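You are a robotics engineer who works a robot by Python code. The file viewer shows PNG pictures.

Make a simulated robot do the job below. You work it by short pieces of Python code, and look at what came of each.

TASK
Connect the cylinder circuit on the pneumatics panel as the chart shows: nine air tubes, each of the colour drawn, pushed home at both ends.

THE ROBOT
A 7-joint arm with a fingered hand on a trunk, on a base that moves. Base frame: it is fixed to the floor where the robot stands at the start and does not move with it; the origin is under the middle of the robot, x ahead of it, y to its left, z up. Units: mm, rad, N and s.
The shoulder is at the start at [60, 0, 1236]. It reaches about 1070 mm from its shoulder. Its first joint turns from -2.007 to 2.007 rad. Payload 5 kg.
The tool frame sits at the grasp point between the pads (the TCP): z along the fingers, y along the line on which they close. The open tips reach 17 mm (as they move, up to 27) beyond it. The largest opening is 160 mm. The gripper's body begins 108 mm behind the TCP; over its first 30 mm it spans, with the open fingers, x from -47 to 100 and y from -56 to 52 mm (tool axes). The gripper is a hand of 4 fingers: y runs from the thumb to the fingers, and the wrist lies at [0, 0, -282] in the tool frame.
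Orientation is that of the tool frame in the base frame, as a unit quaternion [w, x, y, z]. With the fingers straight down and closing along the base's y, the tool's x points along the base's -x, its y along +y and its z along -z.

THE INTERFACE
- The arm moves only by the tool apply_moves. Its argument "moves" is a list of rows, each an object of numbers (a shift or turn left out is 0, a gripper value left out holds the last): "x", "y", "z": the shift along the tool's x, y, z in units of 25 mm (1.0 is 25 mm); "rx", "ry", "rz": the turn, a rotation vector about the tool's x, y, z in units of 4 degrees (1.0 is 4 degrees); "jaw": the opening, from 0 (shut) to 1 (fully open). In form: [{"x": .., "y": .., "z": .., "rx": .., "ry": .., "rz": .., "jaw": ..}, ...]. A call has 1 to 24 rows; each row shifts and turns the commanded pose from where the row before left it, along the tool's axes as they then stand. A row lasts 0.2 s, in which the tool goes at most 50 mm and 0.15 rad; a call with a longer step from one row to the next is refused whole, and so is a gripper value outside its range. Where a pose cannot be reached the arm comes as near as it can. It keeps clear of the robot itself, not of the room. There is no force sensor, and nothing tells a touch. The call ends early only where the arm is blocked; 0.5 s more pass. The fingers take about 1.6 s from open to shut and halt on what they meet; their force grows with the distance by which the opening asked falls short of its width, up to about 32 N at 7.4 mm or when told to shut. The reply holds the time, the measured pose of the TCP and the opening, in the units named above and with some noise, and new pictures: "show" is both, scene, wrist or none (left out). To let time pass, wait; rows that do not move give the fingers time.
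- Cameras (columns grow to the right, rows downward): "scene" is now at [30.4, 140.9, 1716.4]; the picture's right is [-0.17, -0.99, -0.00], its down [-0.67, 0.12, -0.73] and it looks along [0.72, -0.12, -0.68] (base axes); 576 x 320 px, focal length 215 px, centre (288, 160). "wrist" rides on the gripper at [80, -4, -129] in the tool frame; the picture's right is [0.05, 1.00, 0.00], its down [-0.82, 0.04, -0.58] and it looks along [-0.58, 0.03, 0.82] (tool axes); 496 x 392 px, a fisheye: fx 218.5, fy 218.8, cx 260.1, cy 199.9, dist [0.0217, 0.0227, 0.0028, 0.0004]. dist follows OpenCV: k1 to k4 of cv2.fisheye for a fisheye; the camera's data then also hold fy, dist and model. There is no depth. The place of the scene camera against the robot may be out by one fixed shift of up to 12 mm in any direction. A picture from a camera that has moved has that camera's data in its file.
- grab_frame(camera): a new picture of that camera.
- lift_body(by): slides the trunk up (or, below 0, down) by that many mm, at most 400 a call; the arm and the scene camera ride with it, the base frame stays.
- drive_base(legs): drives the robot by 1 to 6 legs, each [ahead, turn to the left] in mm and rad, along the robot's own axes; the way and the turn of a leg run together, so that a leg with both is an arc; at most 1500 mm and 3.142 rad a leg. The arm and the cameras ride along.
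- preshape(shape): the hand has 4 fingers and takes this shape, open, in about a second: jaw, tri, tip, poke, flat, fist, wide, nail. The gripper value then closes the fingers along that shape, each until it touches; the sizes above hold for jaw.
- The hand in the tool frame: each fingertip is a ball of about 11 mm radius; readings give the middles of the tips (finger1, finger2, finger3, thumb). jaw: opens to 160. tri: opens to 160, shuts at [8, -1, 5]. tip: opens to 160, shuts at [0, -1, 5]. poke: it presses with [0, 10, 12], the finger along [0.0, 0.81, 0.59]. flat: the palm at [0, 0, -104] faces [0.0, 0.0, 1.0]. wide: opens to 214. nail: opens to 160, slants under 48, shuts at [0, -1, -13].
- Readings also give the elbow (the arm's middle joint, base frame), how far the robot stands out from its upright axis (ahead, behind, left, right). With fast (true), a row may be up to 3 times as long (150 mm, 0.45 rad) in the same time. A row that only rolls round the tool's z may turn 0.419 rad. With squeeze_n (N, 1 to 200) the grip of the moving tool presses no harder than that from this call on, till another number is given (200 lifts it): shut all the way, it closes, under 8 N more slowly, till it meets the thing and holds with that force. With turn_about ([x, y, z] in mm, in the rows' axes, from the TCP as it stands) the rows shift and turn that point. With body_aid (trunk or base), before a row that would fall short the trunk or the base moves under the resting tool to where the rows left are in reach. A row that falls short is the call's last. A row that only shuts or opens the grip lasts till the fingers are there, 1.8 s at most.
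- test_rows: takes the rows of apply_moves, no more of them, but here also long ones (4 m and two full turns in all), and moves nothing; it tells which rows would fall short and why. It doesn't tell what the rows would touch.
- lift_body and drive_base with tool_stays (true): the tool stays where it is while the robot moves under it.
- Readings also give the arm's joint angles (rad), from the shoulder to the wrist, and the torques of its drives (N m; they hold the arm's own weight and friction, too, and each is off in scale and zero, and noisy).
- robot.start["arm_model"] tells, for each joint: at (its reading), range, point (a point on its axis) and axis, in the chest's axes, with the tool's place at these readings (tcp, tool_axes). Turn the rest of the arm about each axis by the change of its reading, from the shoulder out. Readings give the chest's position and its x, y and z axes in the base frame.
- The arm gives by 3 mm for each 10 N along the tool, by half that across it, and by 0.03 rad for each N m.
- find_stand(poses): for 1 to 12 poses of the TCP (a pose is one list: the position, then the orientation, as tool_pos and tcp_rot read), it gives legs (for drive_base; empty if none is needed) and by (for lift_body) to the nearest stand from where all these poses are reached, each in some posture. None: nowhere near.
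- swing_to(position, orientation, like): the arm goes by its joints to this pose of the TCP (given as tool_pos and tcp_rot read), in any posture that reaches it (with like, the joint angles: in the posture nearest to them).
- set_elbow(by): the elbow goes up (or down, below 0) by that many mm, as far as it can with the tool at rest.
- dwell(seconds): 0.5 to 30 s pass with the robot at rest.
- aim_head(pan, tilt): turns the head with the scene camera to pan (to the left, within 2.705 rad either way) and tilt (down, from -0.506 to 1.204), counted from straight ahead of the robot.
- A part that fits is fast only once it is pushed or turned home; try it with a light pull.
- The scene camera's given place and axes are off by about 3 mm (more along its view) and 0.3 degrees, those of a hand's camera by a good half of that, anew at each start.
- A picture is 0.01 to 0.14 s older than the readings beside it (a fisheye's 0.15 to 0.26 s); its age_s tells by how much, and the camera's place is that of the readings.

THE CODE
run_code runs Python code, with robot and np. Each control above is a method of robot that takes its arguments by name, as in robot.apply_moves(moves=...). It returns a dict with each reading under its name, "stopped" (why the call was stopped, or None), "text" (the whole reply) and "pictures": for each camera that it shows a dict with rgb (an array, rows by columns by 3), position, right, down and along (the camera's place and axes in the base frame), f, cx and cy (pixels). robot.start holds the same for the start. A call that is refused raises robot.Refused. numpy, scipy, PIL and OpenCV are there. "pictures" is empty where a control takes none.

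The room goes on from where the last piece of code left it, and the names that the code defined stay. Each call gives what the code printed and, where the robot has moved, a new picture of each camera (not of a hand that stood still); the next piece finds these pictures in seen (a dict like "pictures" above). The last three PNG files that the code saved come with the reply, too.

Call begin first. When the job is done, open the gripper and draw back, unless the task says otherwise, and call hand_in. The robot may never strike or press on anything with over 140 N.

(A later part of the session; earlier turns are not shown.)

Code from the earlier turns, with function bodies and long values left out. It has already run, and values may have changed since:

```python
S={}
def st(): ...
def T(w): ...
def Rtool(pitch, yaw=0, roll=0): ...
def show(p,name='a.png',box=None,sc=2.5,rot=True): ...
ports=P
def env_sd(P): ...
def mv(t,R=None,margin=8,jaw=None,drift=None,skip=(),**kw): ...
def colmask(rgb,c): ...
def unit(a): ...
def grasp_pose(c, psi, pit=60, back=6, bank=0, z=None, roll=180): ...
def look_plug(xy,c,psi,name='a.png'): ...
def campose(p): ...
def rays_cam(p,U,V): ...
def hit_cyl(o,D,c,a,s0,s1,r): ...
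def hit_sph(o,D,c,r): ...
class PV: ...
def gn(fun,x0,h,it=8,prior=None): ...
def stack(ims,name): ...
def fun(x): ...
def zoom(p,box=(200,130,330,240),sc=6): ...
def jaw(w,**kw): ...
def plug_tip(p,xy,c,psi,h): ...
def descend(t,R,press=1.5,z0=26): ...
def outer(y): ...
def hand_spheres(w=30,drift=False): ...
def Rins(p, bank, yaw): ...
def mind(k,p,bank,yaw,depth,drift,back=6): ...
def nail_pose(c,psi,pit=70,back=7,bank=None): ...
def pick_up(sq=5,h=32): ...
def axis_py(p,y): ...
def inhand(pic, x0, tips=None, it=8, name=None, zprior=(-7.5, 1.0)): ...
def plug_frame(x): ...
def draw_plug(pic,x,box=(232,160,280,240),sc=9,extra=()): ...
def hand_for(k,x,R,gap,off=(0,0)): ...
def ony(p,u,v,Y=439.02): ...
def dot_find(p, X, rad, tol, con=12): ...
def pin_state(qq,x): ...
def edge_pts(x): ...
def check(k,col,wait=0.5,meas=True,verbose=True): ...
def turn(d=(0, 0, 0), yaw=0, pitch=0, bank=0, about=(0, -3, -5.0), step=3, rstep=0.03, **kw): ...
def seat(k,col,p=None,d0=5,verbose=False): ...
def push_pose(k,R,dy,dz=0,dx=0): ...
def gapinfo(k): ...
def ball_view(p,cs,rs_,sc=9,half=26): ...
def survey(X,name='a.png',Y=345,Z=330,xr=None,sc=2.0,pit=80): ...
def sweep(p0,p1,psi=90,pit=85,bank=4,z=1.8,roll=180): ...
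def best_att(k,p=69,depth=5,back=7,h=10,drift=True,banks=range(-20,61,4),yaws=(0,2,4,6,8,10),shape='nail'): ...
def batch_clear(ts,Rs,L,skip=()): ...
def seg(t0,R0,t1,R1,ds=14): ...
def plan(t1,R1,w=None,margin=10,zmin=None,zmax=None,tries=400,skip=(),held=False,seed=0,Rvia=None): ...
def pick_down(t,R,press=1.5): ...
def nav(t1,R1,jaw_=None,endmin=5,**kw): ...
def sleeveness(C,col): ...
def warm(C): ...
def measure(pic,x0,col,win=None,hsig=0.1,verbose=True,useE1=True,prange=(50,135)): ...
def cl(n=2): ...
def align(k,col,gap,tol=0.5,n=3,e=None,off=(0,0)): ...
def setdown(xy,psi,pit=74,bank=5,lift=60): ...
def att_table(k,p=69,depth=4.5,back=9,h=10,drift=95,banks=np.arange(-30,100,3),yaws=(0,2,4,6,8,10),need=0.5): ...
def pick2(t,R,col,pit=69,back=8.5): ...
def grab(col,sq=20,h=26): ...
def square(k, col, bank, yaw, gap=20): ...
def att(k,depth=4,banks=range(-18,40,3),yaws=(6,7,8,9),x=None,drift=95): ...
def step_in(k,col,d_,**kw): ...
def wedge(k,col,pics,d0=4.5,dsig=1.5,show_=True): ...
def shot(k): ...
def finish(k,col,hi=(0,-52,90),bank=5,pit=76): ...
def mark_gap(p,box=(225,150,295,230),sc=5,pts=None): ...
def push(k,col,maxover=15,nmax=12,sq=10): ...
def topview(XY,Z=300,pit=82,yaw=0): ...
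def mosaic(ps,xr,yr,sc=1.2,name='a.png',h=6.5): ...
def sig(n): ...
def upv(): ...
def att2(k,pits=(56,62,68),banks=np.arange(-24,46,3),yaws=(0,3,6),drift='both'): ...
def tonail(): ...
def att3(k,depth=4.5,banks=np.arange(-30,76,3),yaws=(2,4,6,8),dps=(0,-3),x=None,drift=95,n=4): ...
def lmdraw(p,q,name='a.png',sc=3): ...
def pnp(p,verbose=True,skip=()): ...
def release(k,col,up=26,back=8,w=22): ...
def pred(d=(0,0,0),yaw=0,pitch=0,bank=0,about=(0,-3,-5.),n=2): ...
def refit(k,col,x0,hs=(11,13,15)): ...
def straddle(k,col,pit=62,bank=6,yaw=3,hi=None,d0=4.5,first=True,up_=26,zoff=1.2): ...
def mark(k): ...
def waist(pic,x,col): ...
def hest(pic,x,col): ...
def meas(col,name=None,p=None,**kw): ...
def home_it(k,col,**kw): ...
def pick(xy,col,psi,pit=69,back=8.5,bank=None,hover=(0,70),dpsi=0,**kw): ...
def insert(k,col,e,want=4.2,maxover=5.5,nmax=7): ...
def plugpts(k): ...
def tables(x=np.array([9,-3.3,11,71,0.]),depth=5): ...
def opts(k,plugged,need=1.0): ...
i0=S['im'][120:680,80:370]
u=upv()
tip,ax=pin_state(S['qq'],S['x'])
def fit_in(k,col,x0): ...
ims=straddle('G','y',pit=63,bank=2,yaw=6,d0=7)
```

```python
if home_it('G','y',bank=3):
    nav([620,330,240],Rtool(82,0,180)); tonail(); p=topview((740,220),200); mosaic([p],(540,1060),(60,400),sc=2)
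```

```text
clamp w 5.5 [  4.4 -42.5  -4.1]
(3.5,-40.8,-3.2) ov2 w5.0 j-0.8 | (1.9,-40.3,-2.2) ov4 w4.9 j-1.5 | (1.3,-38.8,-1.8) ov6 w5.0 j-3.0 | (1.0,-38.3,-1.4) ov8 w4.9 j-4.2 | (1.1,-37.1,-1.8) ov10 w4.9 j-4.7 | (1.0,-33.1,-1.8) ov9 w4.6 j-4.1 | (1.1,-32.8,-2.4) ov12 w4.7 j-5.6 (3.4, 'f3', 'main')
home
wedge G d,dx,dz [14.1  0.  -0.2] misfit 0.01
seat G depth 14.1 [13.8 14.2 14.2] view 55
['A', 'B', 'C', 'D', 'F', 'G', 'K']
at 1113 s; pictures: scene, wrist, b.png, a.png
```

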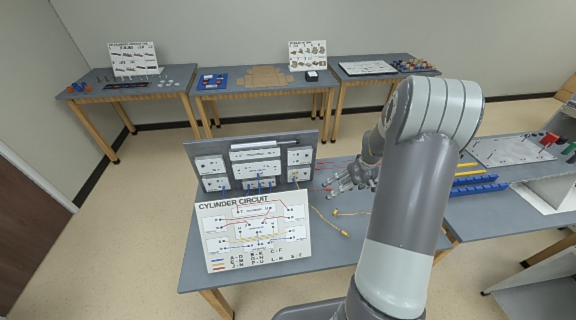

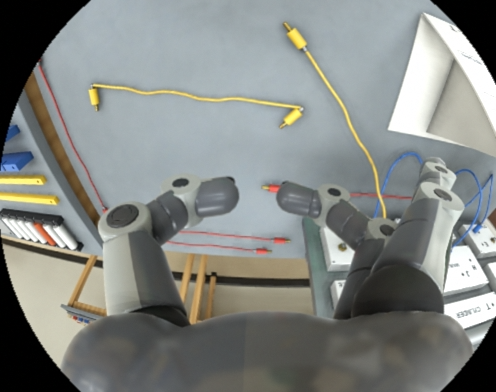

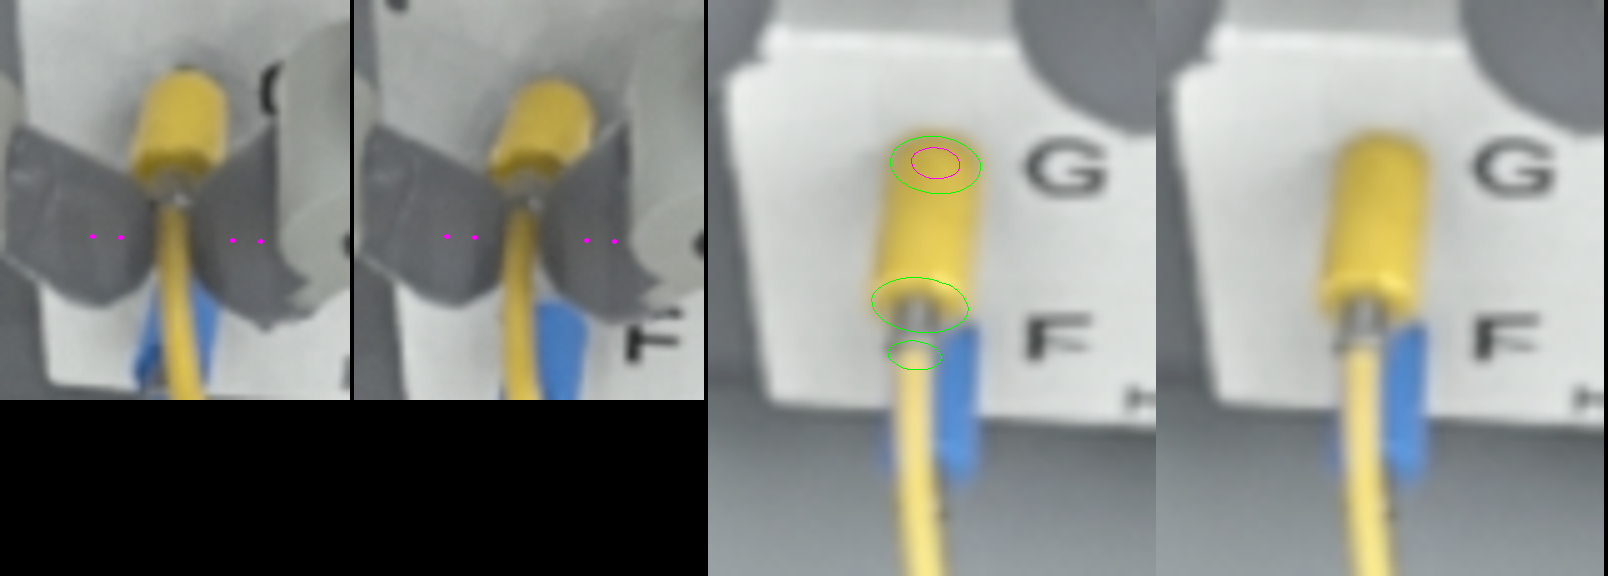

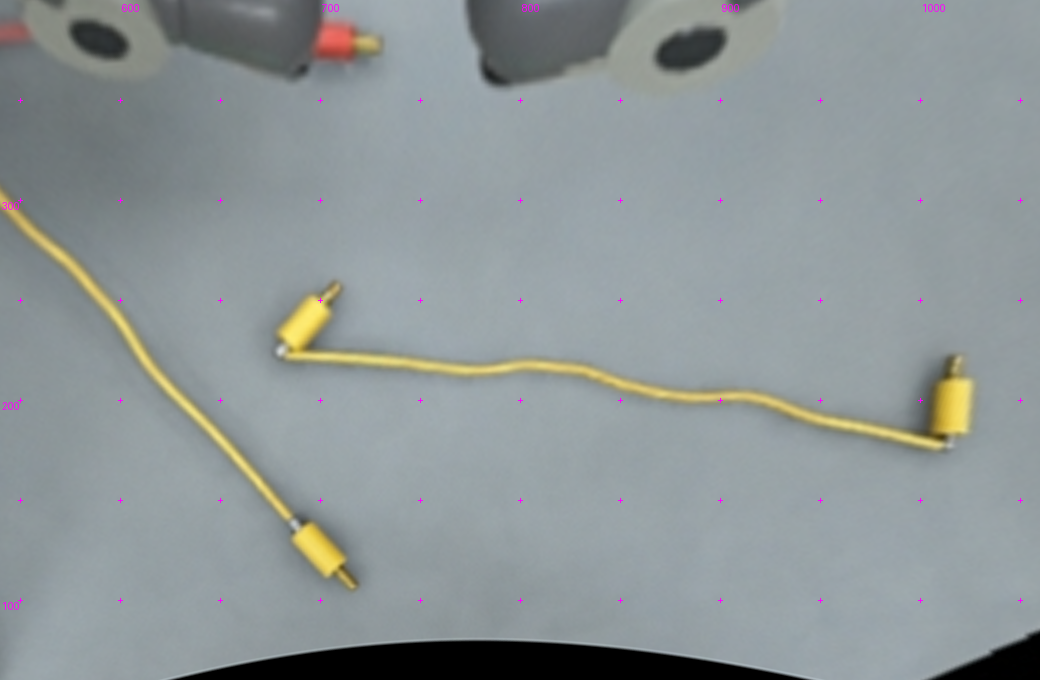

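```python
nav([720,180,160],Rtool(75,-90,180))
pick((700,125),'y',-48,pit=68,back=9); i0=S['im']
im=grab('y',sq=24,h=28); i1=meas('y'); stack([i0,i1],'b.png')
```

```text
plug [699.8 122.2] -46.5 29.9 14.1
clear [(22.3, 'fore', 'chart'), (33.6, 'wrist', 'chart')]
down [-0.8 -0.3  0.6] [-0.2 -1.3 -0.7] [-4.53, -22.9, -7.62, -4.47, 0.42, -0.82, 0.02]
plug in hand [ 8.3  0.5  9.  66.7 -0.9] res [ 0.3 -1.1 -0.9  0.9] w 9.1 19.3
(1124.7, 9.1, [[30, 121, -11], [0, 11, -13], [-30, 120, -11], [0, -19, -15]])
(1127.0, 6.4, [[30, 109, -3], [1, 12, -11], [-30, 110, -3], [0, -19, -14]])
(1128.9, 5.1, [[30, 95, 4], [0, 11, -12], [-31, 95, 5], [0, -19, -14]])
plug in hand [ 8.8 -3.8 10.  67.7  0. ] res [ 0.1  0.  -1.8  1.1] w 7.5 22.0
waist 8.5 h 7.8 width 5.1
plug in hand [ 5.9 -3.8  7.8 66.9  0. ] res [-0.   0.4 -1.7  0.9] w 7.3 22.0
at 1129 s; pictures: scene, wrist, a.png, b.png
```

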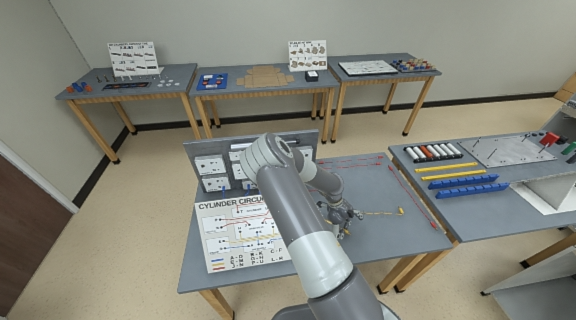

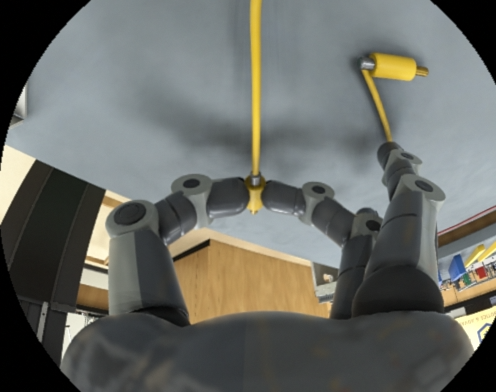

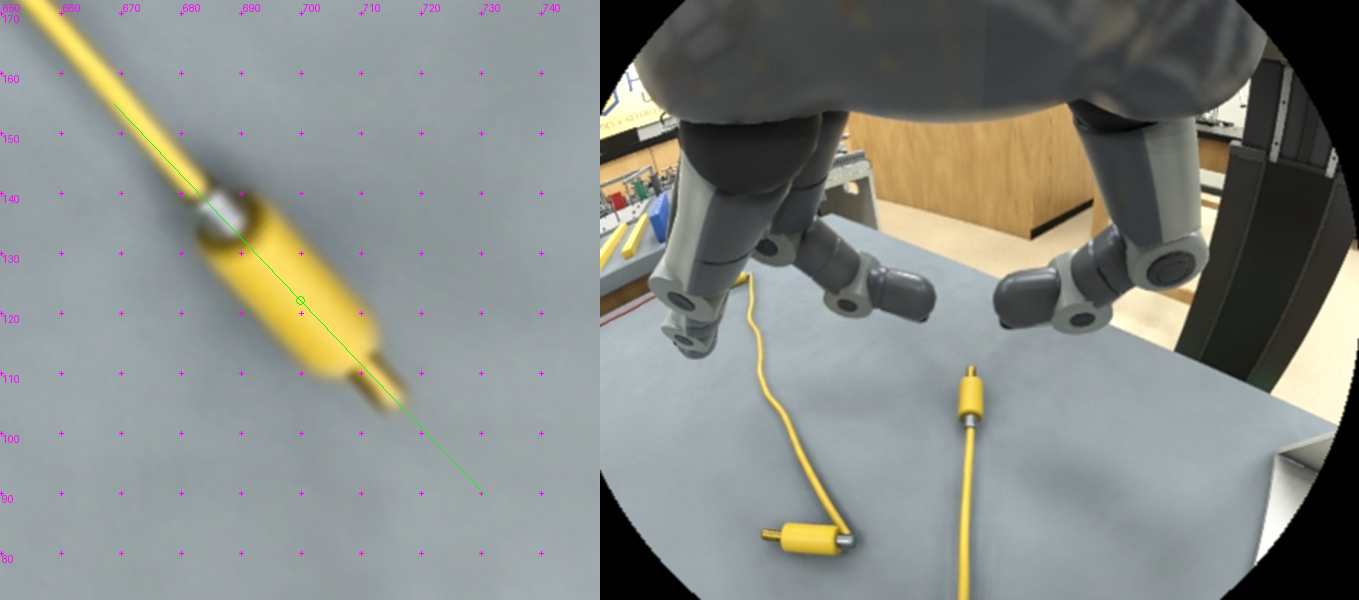

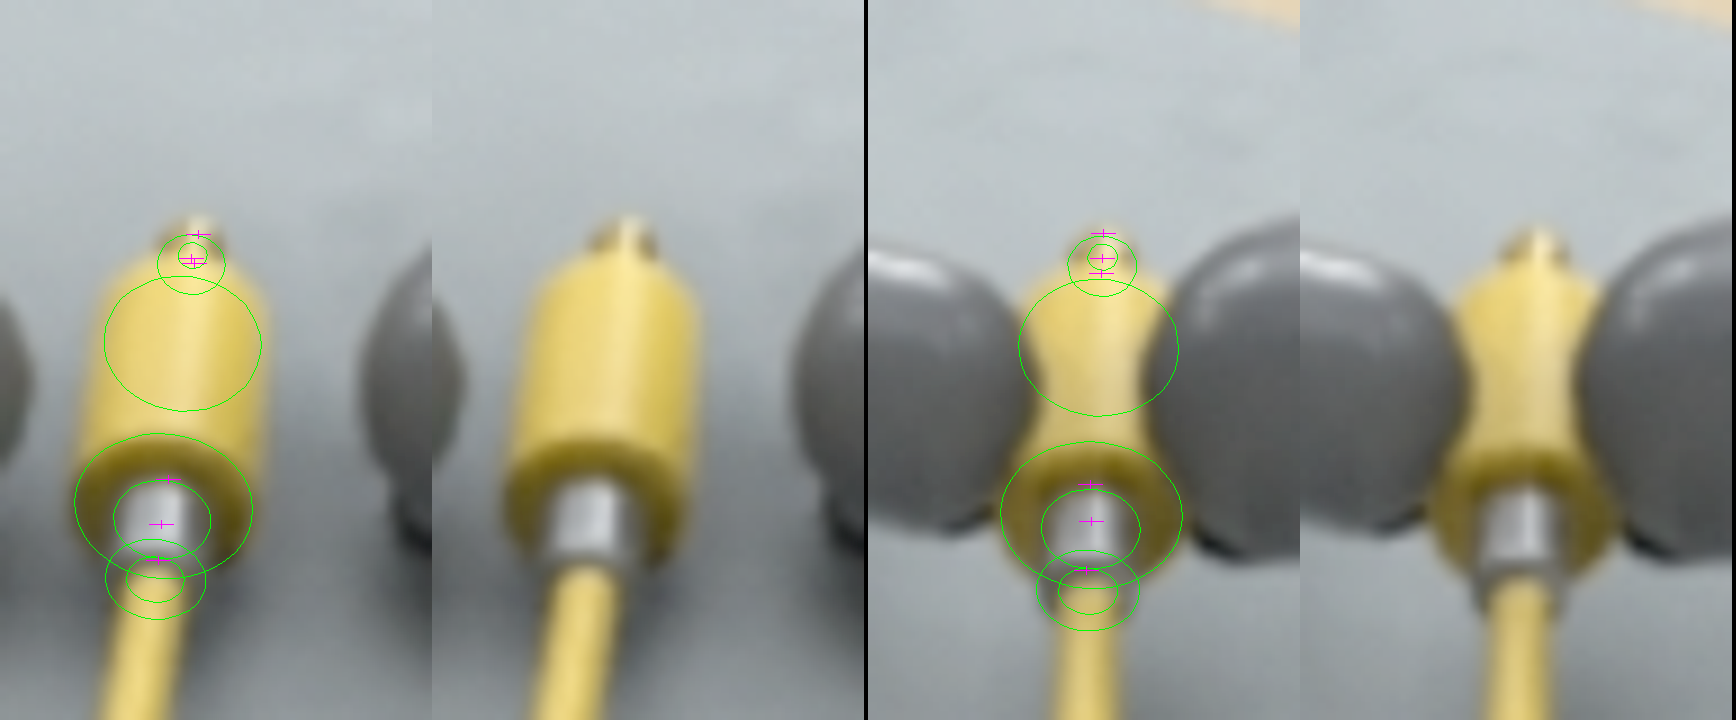

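```python
mv([680,150,90],step=12,skip=('table',))
nav([630,270,170],Rtool(68,-75,180),step=15,rstep=0.08,held=True)
nav([480,365,215],Rins(68,0,0),step=15,rstep=0.08,held=True)
nav([310,370,200],Rins(68,0,5),step=15,rstep=0.08,held=True)
i0=meas('y'); att3('H',banks=np.arange(-14,30,2),yaws=(6,7,8,9),dps=(0,)); show(S['pic'],'a.png',sc=2); stack([i0],'b.png'); st()
```

```text
go err [-3.281  1.788  0.7  ] 0.004
Traceback (most recent call last):
  File "code171", line 2, in <module>
    nav([630,270,170],Rtool(68,-75,180),step=15,rstep=0.08,held=True)
    ~~~^^^^^^^^^^^^^^^^^^^^^^^^^^^^^^^^^^^^^^^^^^^^^^^^^^^^^^^^^^^^^^
  File "code73", line 7, in nav
    if c[0]<endmin: raise RuntimeError(f'end pose not clear {c}')
                    ^^^^^^^^^^^^^^^^^^^^^^^^^^^^^^^^^^^^^^^^^^^^^
RuntimeError: end pose not clear (3.8, 'cam', 'chart')
at 1131 s; pictures: scene, wrist
```

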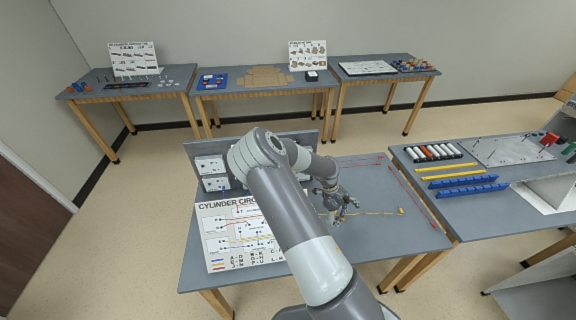

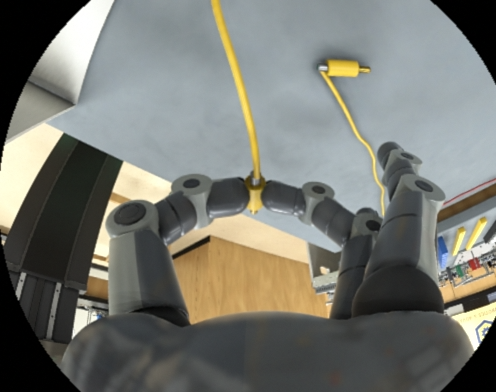

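```python
nav([690,270,190],Rtool(68,-75,180),step=15,rstep=0.08,held=True)
nav([630,350,215],Rtool(68,-15,180),step=15,rstep=0.08,held=True)
nav([480,370,215],Rins(68,0,0),step=15,rstep=0.08,held=True)
nav([310,375,205],Rins(68,0,5),step=15,rstep=0.08,held=True)
i0=meas('y'); att3('H',banks=np.arange(-14,30,2),yaws=(6,7,8,9),dps=(0,)); show(S['pic'],'a.png',sc=2); stack([i0],'b.png'); st()
```

```text
waist 7.4 h 9.6 width 3.1
plug in hand [ 6.  -3.5  9.6 68.8 -0.4] res [ 0.3 -0.9 -0.3  0.4] w 7.4 20.5
H dp 0 yaw 6 [(-4, -1.4), (-6, -1.8), (-2, -2.9), (0, -3.5)] [(-1.4, 'f3', 'thrL'), (1.4, 'f3', 'start')]
H dp 0 yaw 7 [(-4, -0.0), (-6, -0.9), (-2, -1.4), (0, -1.9)] [(-0.0, 'f3', 'thrL'), (2.1, 'f3', 'start')]
H dp 0 yaw 8 [(-4, 1.4), (-6, 0.2), (-2, 0.2), (0, -0.2)] [(1.4, 'f3', 'thrL'), (2.9, 'f3', 'start')]
H dp 0 yaw 9 [(-4, 2.8), (-2, 1.7), (-6, 1.4), (0, 1.4)] [(2.8, 'f3', 'thrL'), (3.9, 'f3', 'start')]
time 1143.5 | tool_pos [944.7, 65.3, 1003.0] | tcp_rot [-0.113, 0.801, -0.567, -0.155] | width 3.1 | joint angles [-0.447, 0.696, -0.136, 1.644, -0.166, 0.503, -1.401] | elbow [1134.5, -306.5, 1508.4] | robot x, y, heading [1322.7, -581.2, 1.812] | stands out [756.0, 302.0, 345.0, 345.0] | trunk travel left (down, up) [-845.0, 145.0] |
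at 1143 s; pictures: scene, wrist, a.png, b.png
```

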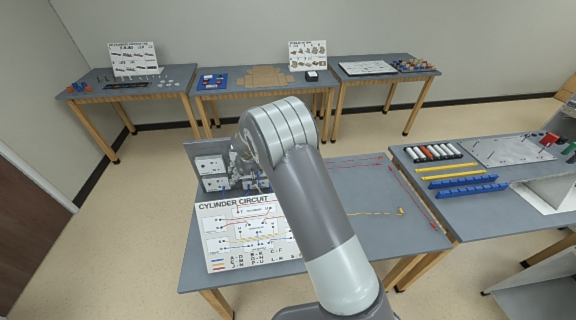

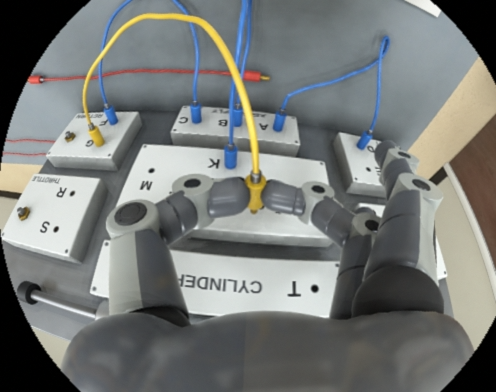

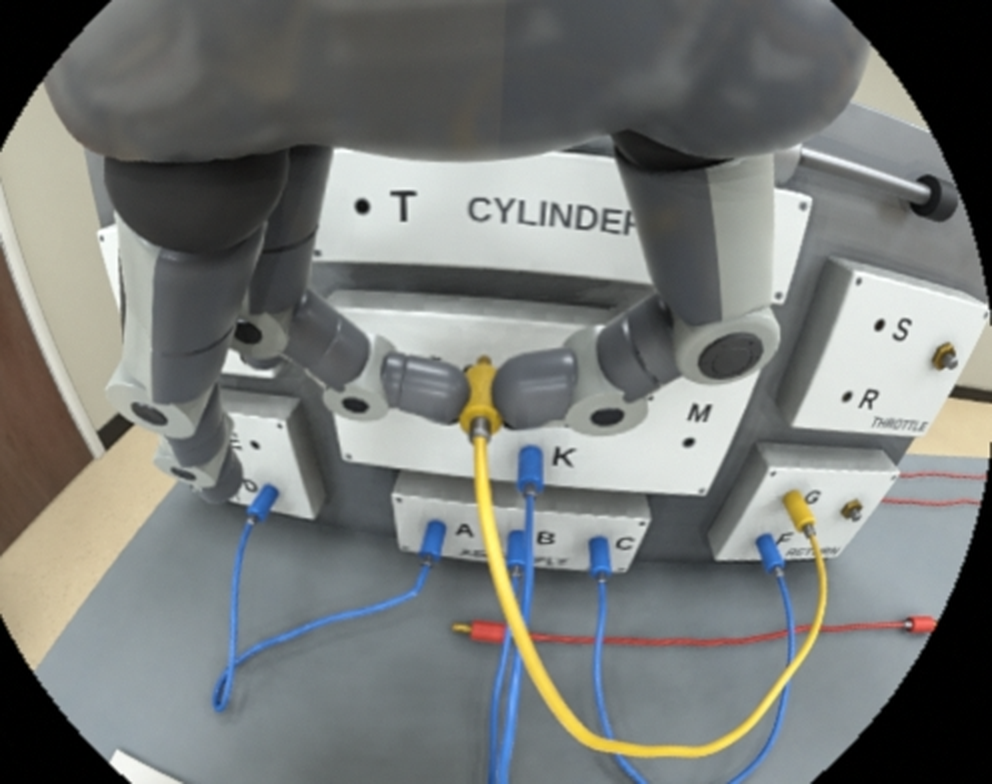

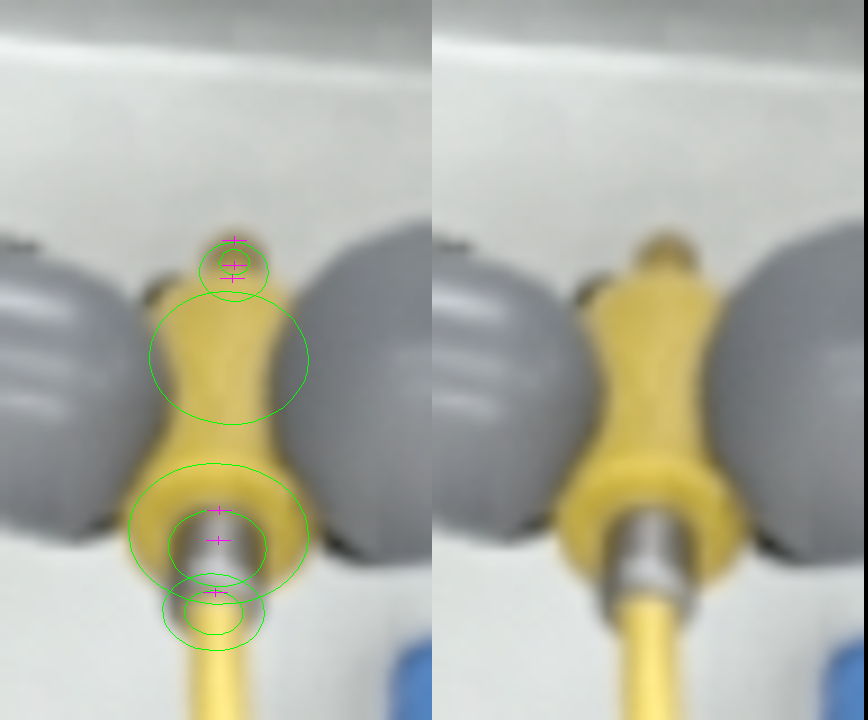

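```python
S['h']=10.8; S['x'][0]+=1.4
e,ax=square('H','y',-4,8,gap=26); print(cl(3))
e,ax=align('H','y',15); i0=S['im'][120:680,80:370]; _=pnp(S['pic'])
ims=insert('H','y',e,want=5,nmax=4); stack([i0]+ims,'c.png')
```

```text
tip-port [ -2.14 -24.54  -0.28] axis yaw,up [8.  0.6] (3.1, [[30, 93, 5], [0, 12, -11], [-30, 93, 5], [0, -18, -15]]) [-3.95, -31.15, -2.89, -11.08, 0.23, -0.98, 0.03]
[(29.7, 'f3', 'start'), (31.6, 'f3', 'thrL'), (38.6, 'cam', 'chart')]
  tip-port [ -2.1  -24.55  -0.12] axis yaw,up [7.9 0.7] (3.1, [[30, 93, 5], [0, 12, -11], [-30, 93, 5], [0, -18, -15]]) [-4.56, -30.37, -2.63, -10.67, 0.29, -0.84, -0.08]
  tip-port [ -0.13 -15.43  -0.08] axis yaw,up [8.2 0.9] (3.1, [[30, 93, 5], [0, 12, -11], [-30, 93, 5], [0, -18, -15]]) [-4.58, -31.22, -2.71, -11.64, 0.2, -0.92, -0.14]
x [ 6.8 -3.5 10.8 70.3 -0.5] [(21.1, 'f3', 'start'), (22.4, 'f3', 'thrL')]
pnp [-1.4  0.9 -0.4] {'E': 0.0, 'H': 0.1, 'J': 0.2, 'L': 0.7, 'M': 0.2, 'ret01': 0.2, 'air00': 0.0, 'air01': 0.5, 'air11': 0.0, 'main01': 0.0, 'main10': 0.2, 'main11': 0.1, 'cyl10': 0.3}
[-0.1 -4.8 -0.1]
[-0.1 -1.9  0.3]
[-0.   0.8  0.2] ov-0.2 j6 -0.1 w3.1 | d 3.3 tilt 3.0 x[ 8.8 -3.5 12.7 73.2 -0.3] (6.5, 'f3', 'thrL') yw0
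[ 0.1  2.3 -0.1] ov0.7 j6 -0.6 w2.8 | d 4.8 tilt 3.9 x[ 8.7 -3.7 12.7 74.2  0.8] (5.1, 'f3', 'thrL') yw0
[0.1 3.1 0.1] ov2.2 j6 -1.5 w2.8 | d 5.6 tilt 3.1 x[ 8.8 -3.6 12.5 73.4  0.5] (4.2, 'f3', 'thrL') yw0
at 1155 s; pictures: scene, wrist, c.png
```

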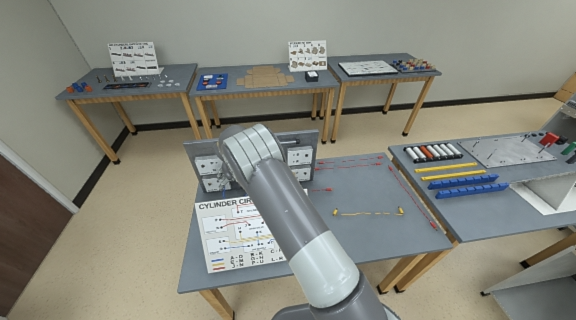

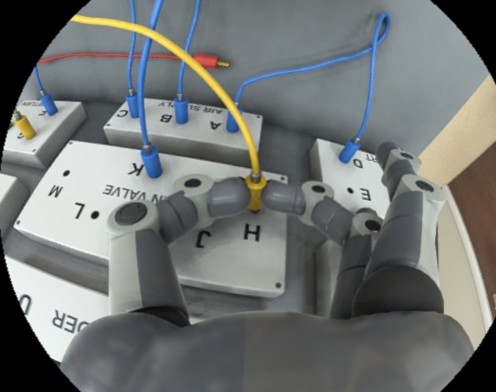

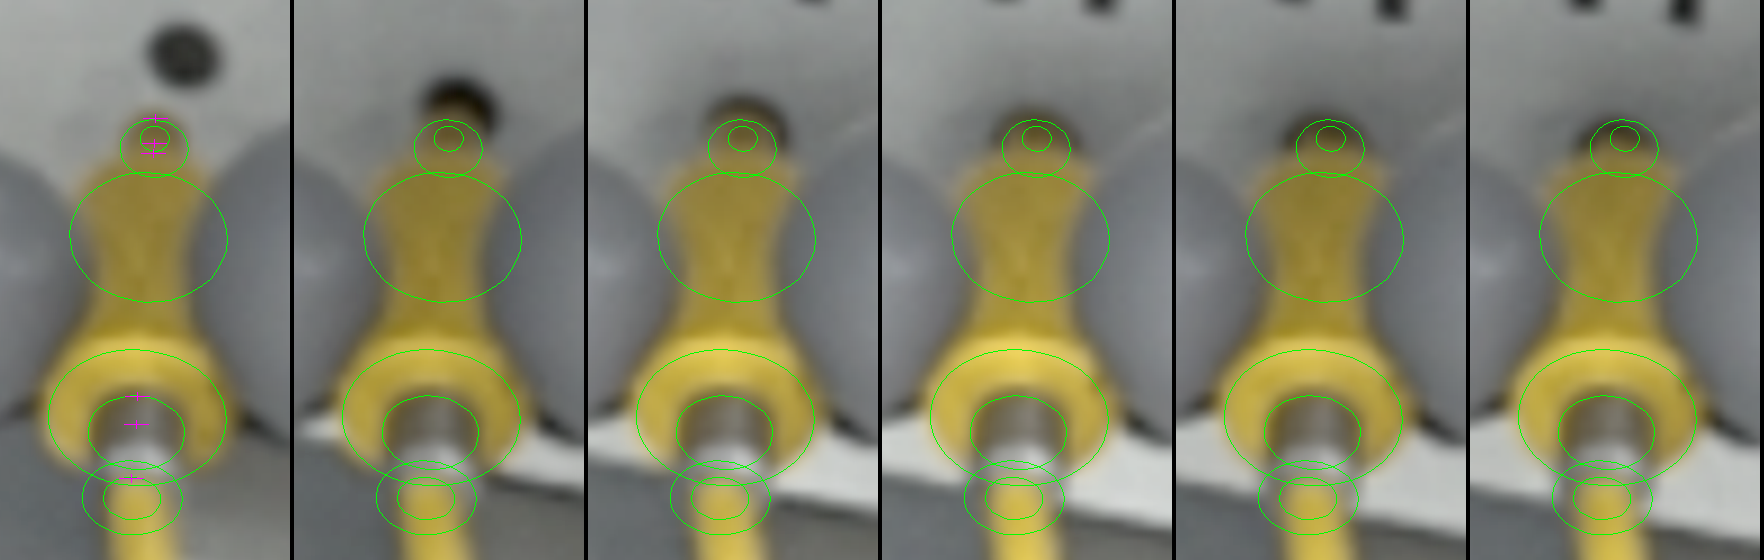

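```python
turn([0,0,0],yaw=-1.0,about=(-20,-3,5)); shot('H')
ims=insert('H','y',None,want=6.8,nmax=2); stack(ims,'c.png')
```

```text
[-0.5  5.2 -0. ] ov2.6 j6 -1.7 w2.3 | d 6.1 tilt 2.6 x[ 7.3 -3.2 12.  72.9 -0.5] (2.0, 'f3', 'thrL') yw0.8
[-0.4  5.5 -0.3] ov4.6 j6 -2.4 w2.7 | d 6.6 tilt 3.8 x[ 7.2 -3.1 12.3 74.1 -0.8] (1.6, 'f3', 'thrL') yw0
at 1159 s; pictures: scene, wrist, c.png
```

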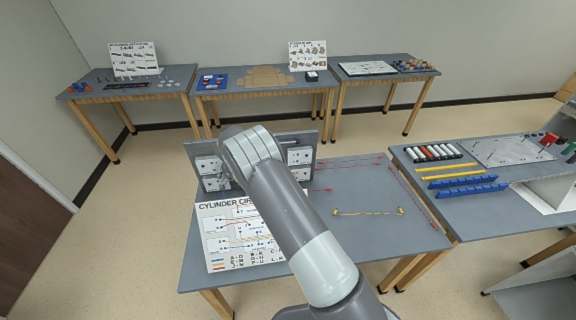

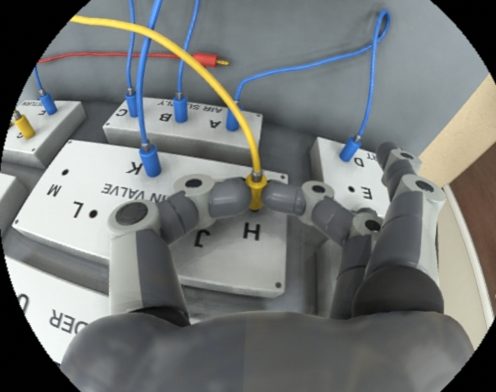

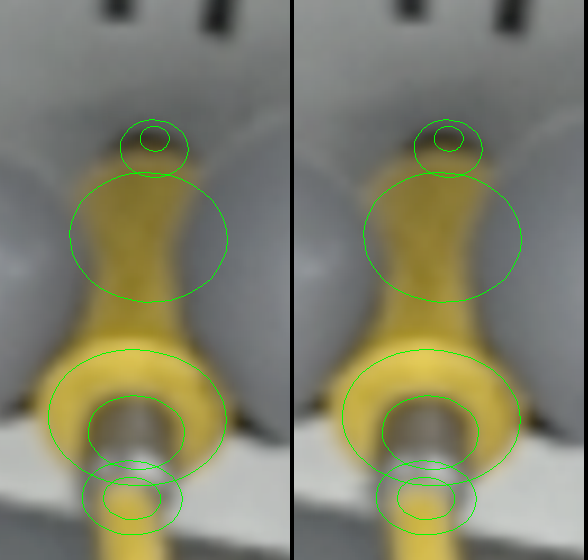

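```python
ims=release('H','y',w=16); stack(ims,'b.png'); show(S['pic'],'a.png',sc=2); att2('H',pits=(62,))
```

```text
wedge H d,dx,dz [ 6.6  3.5 -3.1] misfit 0.03
H pit 62 yaw 0 [(-9, -0.0), (-12, -0.2), (-6, -1.1), (-3, -3.7), (45, -3.7)]
H pit 62 yaw 3 [(-9, 4.6), (-6, 3.5), (-12, 2.7), (-3, 0.3), (45, -0.1)]
H pit 62 yaw 6 [(-9, 9.4), (-6, 7.4), (-12, 6.6), (-3, 5.0), (-15, 4.5)]
at 1163 s; pictures: scene, wrist, b.png, a.png
```

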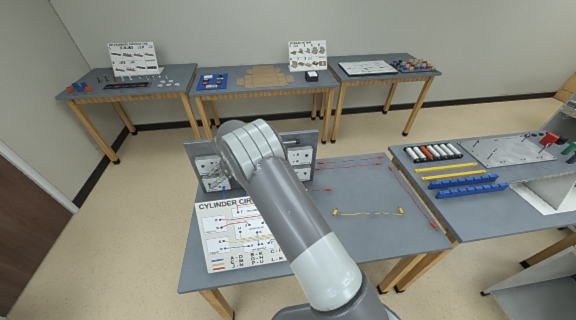

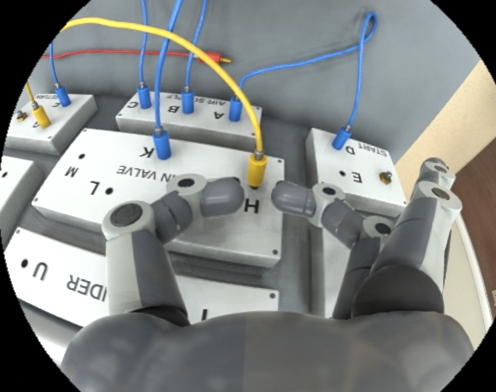

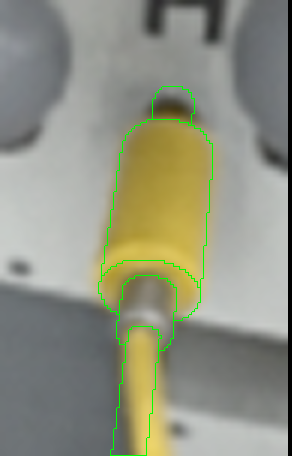

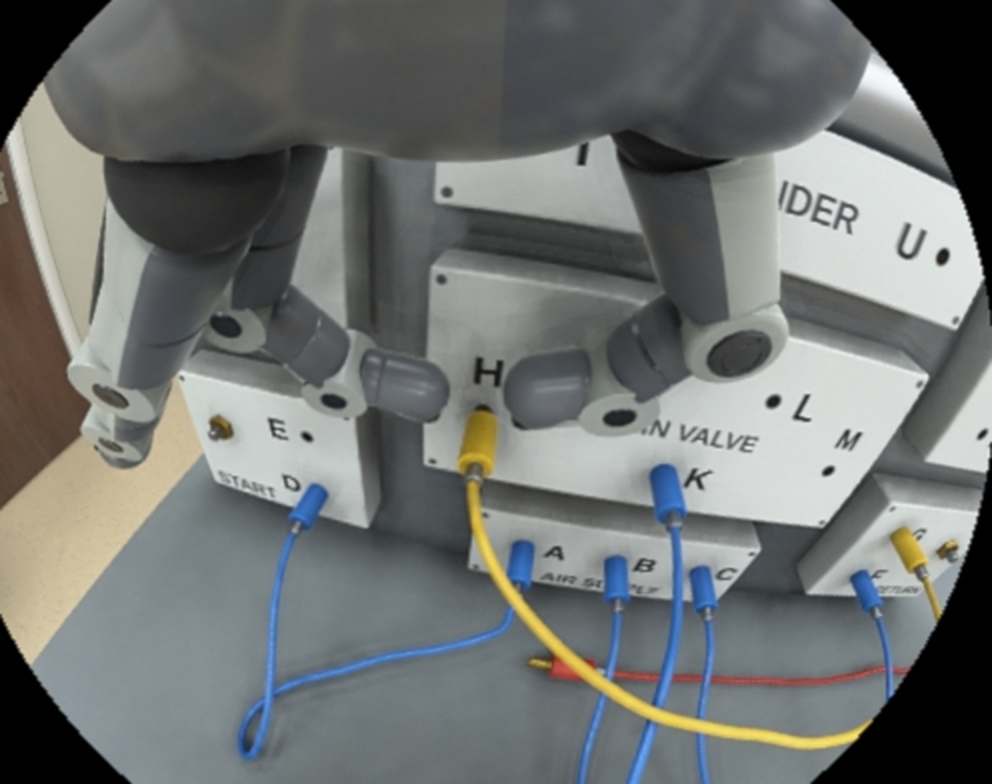

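```python
ims=straddle('H','y',pit=63,bank=-6,yaw=5,d0=6.6); stack(ims,'b.png'); show(S['pic'],'a.png',sc=2)
```

```text
go err [ 1.777 -2.946 -0.946] 0.008
wedge H d,dx,dz [ 6.   3.4 -2.5] misfit 0.02
wedge H d,dx,dz [ 6.   3.4 -2.1] misfit 0.04
wedge H d,dx,dz [ 6.   3.4 -1.8] misfit 0.04
gap [  3.3 -43.7  -1.3] want [  4.2 -44.   -1.1] [(24.4, 'f3', 'thrL'), (28.4, 'thtip', 'main')]
at 1174 s; pictures: scene, wrist, b.png, a.png
```

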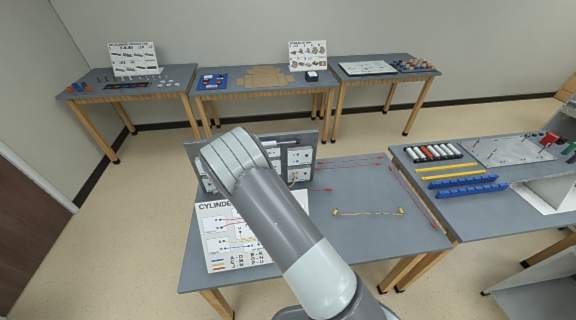

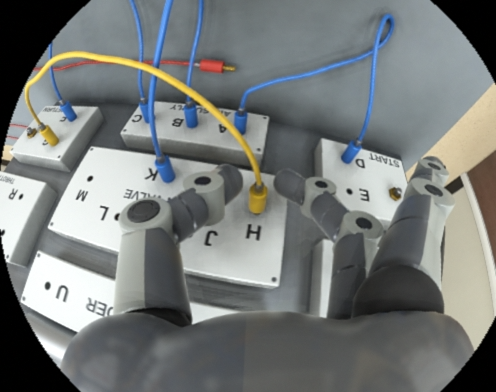

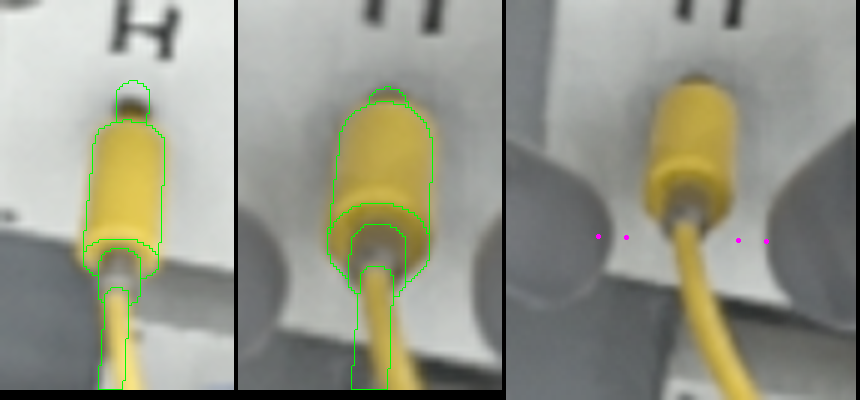

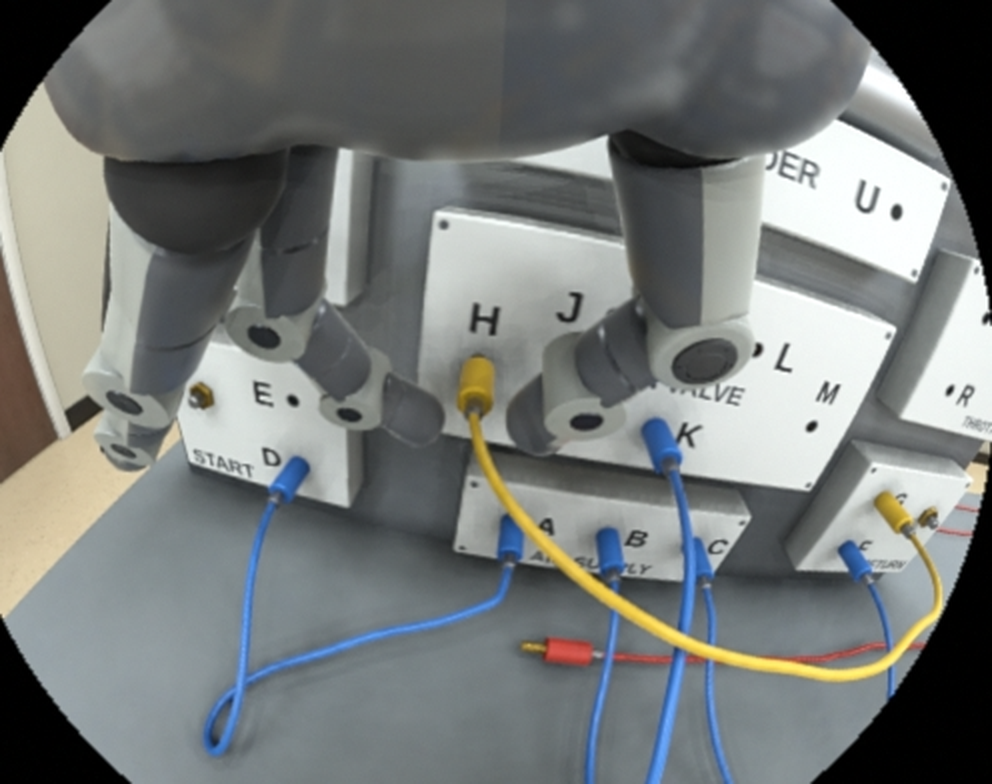

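```python
home_it('H','y',bank=3)
```

```text
clamp w 4.7 [  3.1 -43.7  -1.6]
(1.7,-43.0,-0.4) ov2 w4.7 j-1.0 | (0.7,-41.2,-0.5) ov3 w5.2 j-1.6 | (0.1,-40.0,-0.0) ov5 w5.3 j-2.7 | (0.3,-38.6,-0.6) ov7 w5.0 j-3.0 | (0.1,-34.3,-0.3) ov6 w5.0 j-3.0 | (-0.4,-34.0,-0.4) ov8 w5.0 j-4.4 | (-0.2,-33.7,-0.5) ov11 w5.3 j-5.0 (7.6, 'f3', 'thrL')
home
wedge H d,dx,dz [14.   1.7 -0. ] misfit 0.03
seat H depth 13.4 [13.7 13.3 13.6] view 55
['A', 'B', 'C', 'D', 'F', 'G', 'H', 'K']
at 1192 s; pictures: scene, wrist, b.png
```

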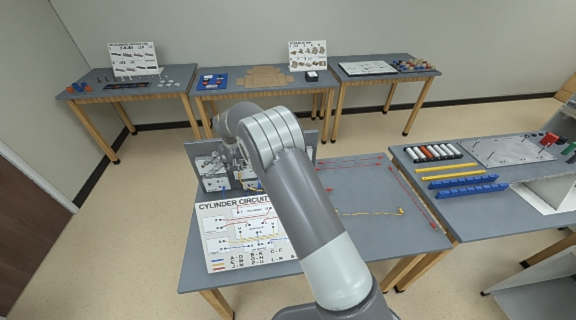

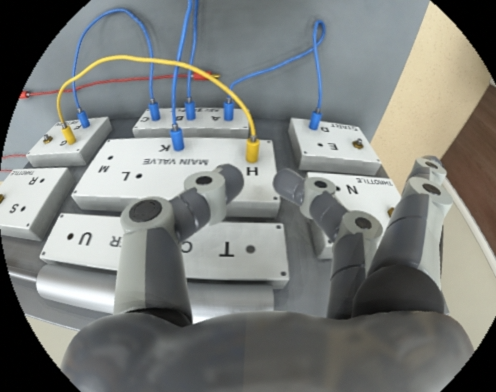

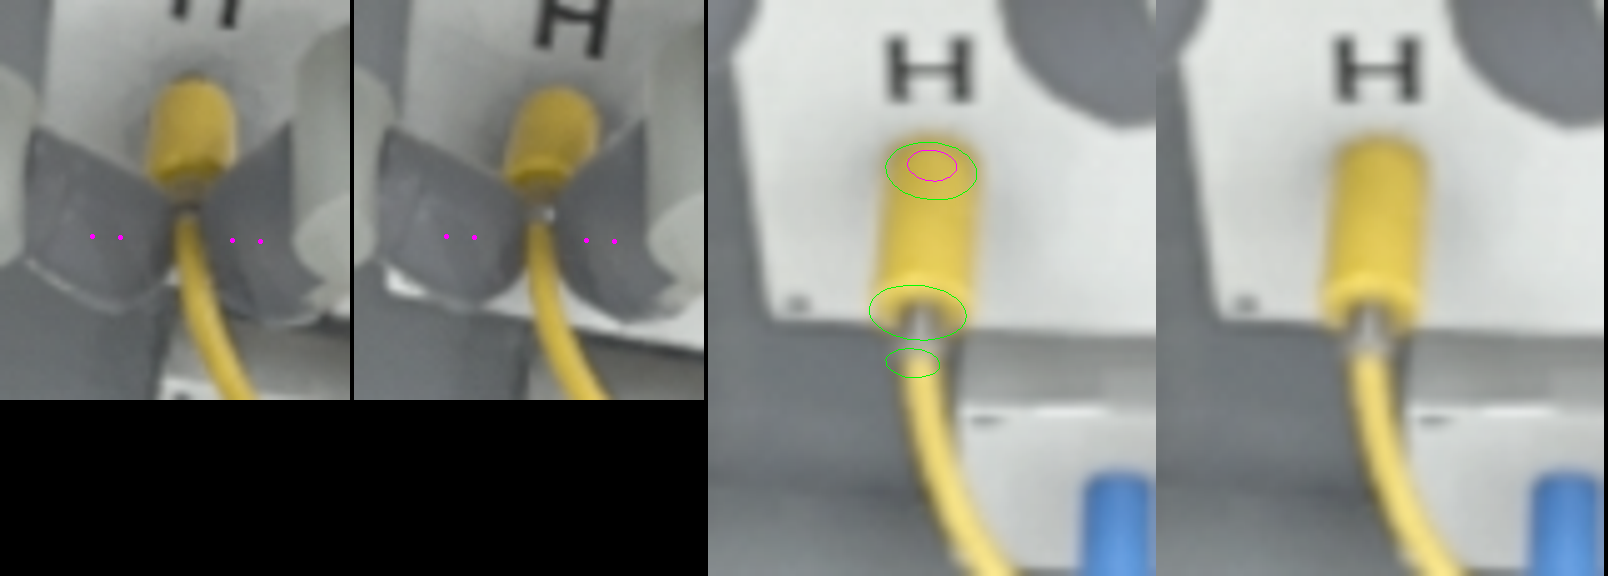

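```python
nav([420,350,290],Rtool(80,0,180)); tonail()
nav([700,280,290],Rtool(75,-5,180)); nav([960,220,160],Rtool(70,-5,180)); st()
pick((1016,198),'y',87,pit=68,back=8); i0=S['im']; stack([i0],'b.png'); show(S['pre'],'c.png',sc=2); st()
```

```text
time 1202.1 | tool_pos [1613.4, 78.3, 958.9] | tcp_rot [-0.109, 0.75, -0.638, -0.133] | width 24.5 | joint angles [0.901, 0.789, 0.119, 1.6, 0.152, 0.606, -2.714] | elbow [1485.8, -281.3, 1483.2] | robot x, y, heading [1322.7, -581.2, 1.812] | stands out [616.0, 302.0, 345.0, 533.0] | trunk travel left (down, up) [-845.0, 145.0] | 
plug [1018.3  201.4] 84.9 32.1 14.3
clear [(86.5, 'th', 'next'), (123.2, 'palm', 'next')]
down [ 1.4  0.  -0.3] [ 1.3 -0.3  0.8] [-4.87, -27.53, 4.48, -6.44, 0.7, -0.04, 0.02]
plug in hand [ 2.5 -0.4  9.  70.6 -1.5] res [ 0.4 -2.1 -5.1 81.1] w 8.4 22.0
plug in hand [ 9.4 -1.1  9.  68.8 -0.3] res [ 0.3 -0.5 -4.5  2. ] w 8.7 21.0
time 1210.6 | tool_pos [1672.0, 63.3, 802.2] | tcp_rot [-0.094, 0.742, -0.642, -0.17] | width 24.4 | joint angles [1.178, 1.192, 0.37, 1.365, -0.098, 0.52, -2.697] | elbow [1598.0, -289.4, 1346.4] | robot x, y, heading [1322.7, -581.2, 1.812] | stands out [588.0, 302.0, 345.0, 591.0] | trunk travel left (down, up) [-845.0, 145.0] |
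at 1211 s; pictures: scene, wrist, a.png, b.png, c.png
```

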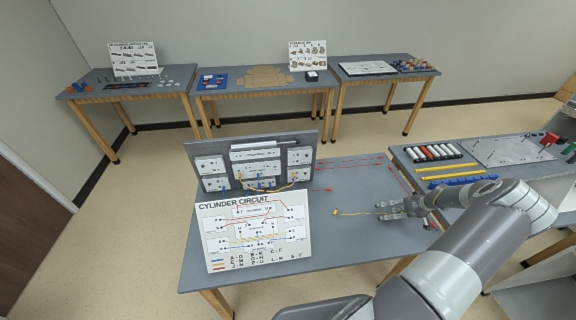

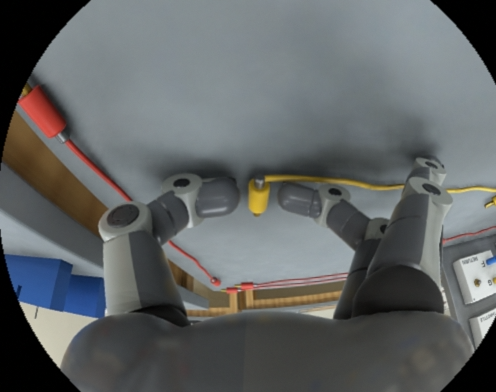

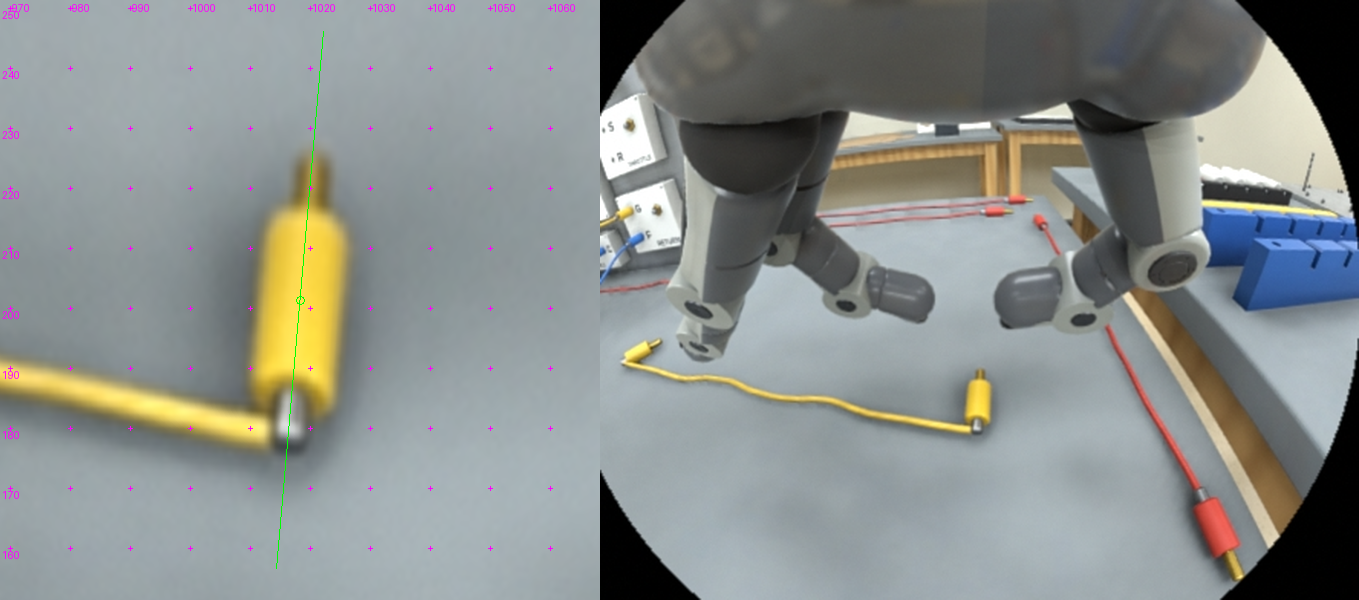

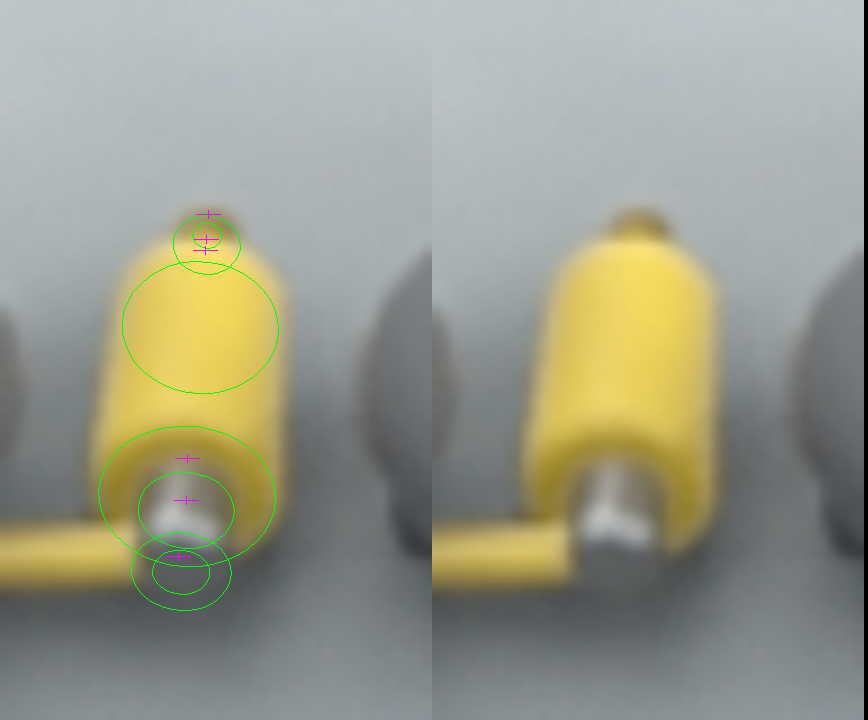

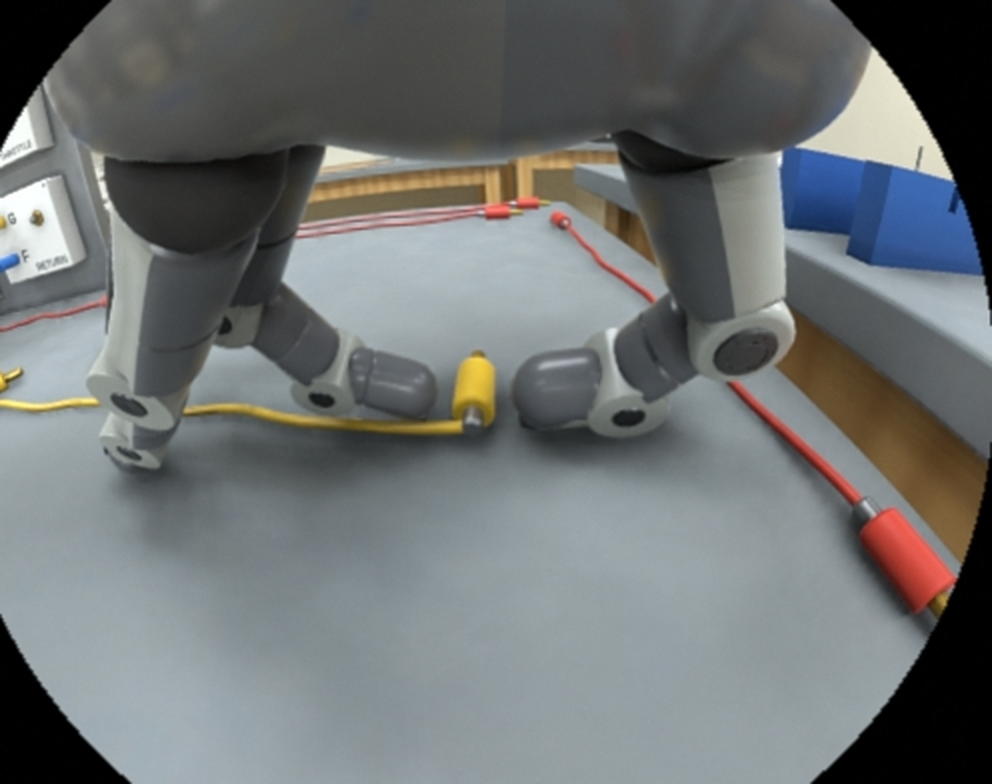

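```python
im=grab('y',sq=24,h=30); mv(T(S['p'])+[-10,40,60],step=12,skip=('table',)); i1=meas('y'); stack([im,i1],'b.png'); show(S['pic'],'c.png',sc=2)
```

```text
(1212.1, 6.8, [[30, 118, -9], [0, 12, -12], [-30, 114, -7], [1, -18, -14]])
(1214.4, 6.1, [[30, 111, -4], [0, 12, -12], [-30, 110, -4], [1, -18, -14]])
(1216.5, 3.8, [[30, 98, 4], [-1, 11, -11], [-30, 96, 4], [0, -18, -12]])
plug in hand [ 5.9 -4.  10.  73.   0.3] res [ 0.4 -1.1 -2.5  2.5] w 6.6 17.7
waist 6.9 h 11.2 width 3.8
plug in hand [ 7.8 -4.1 11.2 72.8  0.5] res [ 0.3 -1.  -2.5  2.5] w 6.5 18.8
at 1219 s; pictures: scene, wrist, b.png, c.png
```

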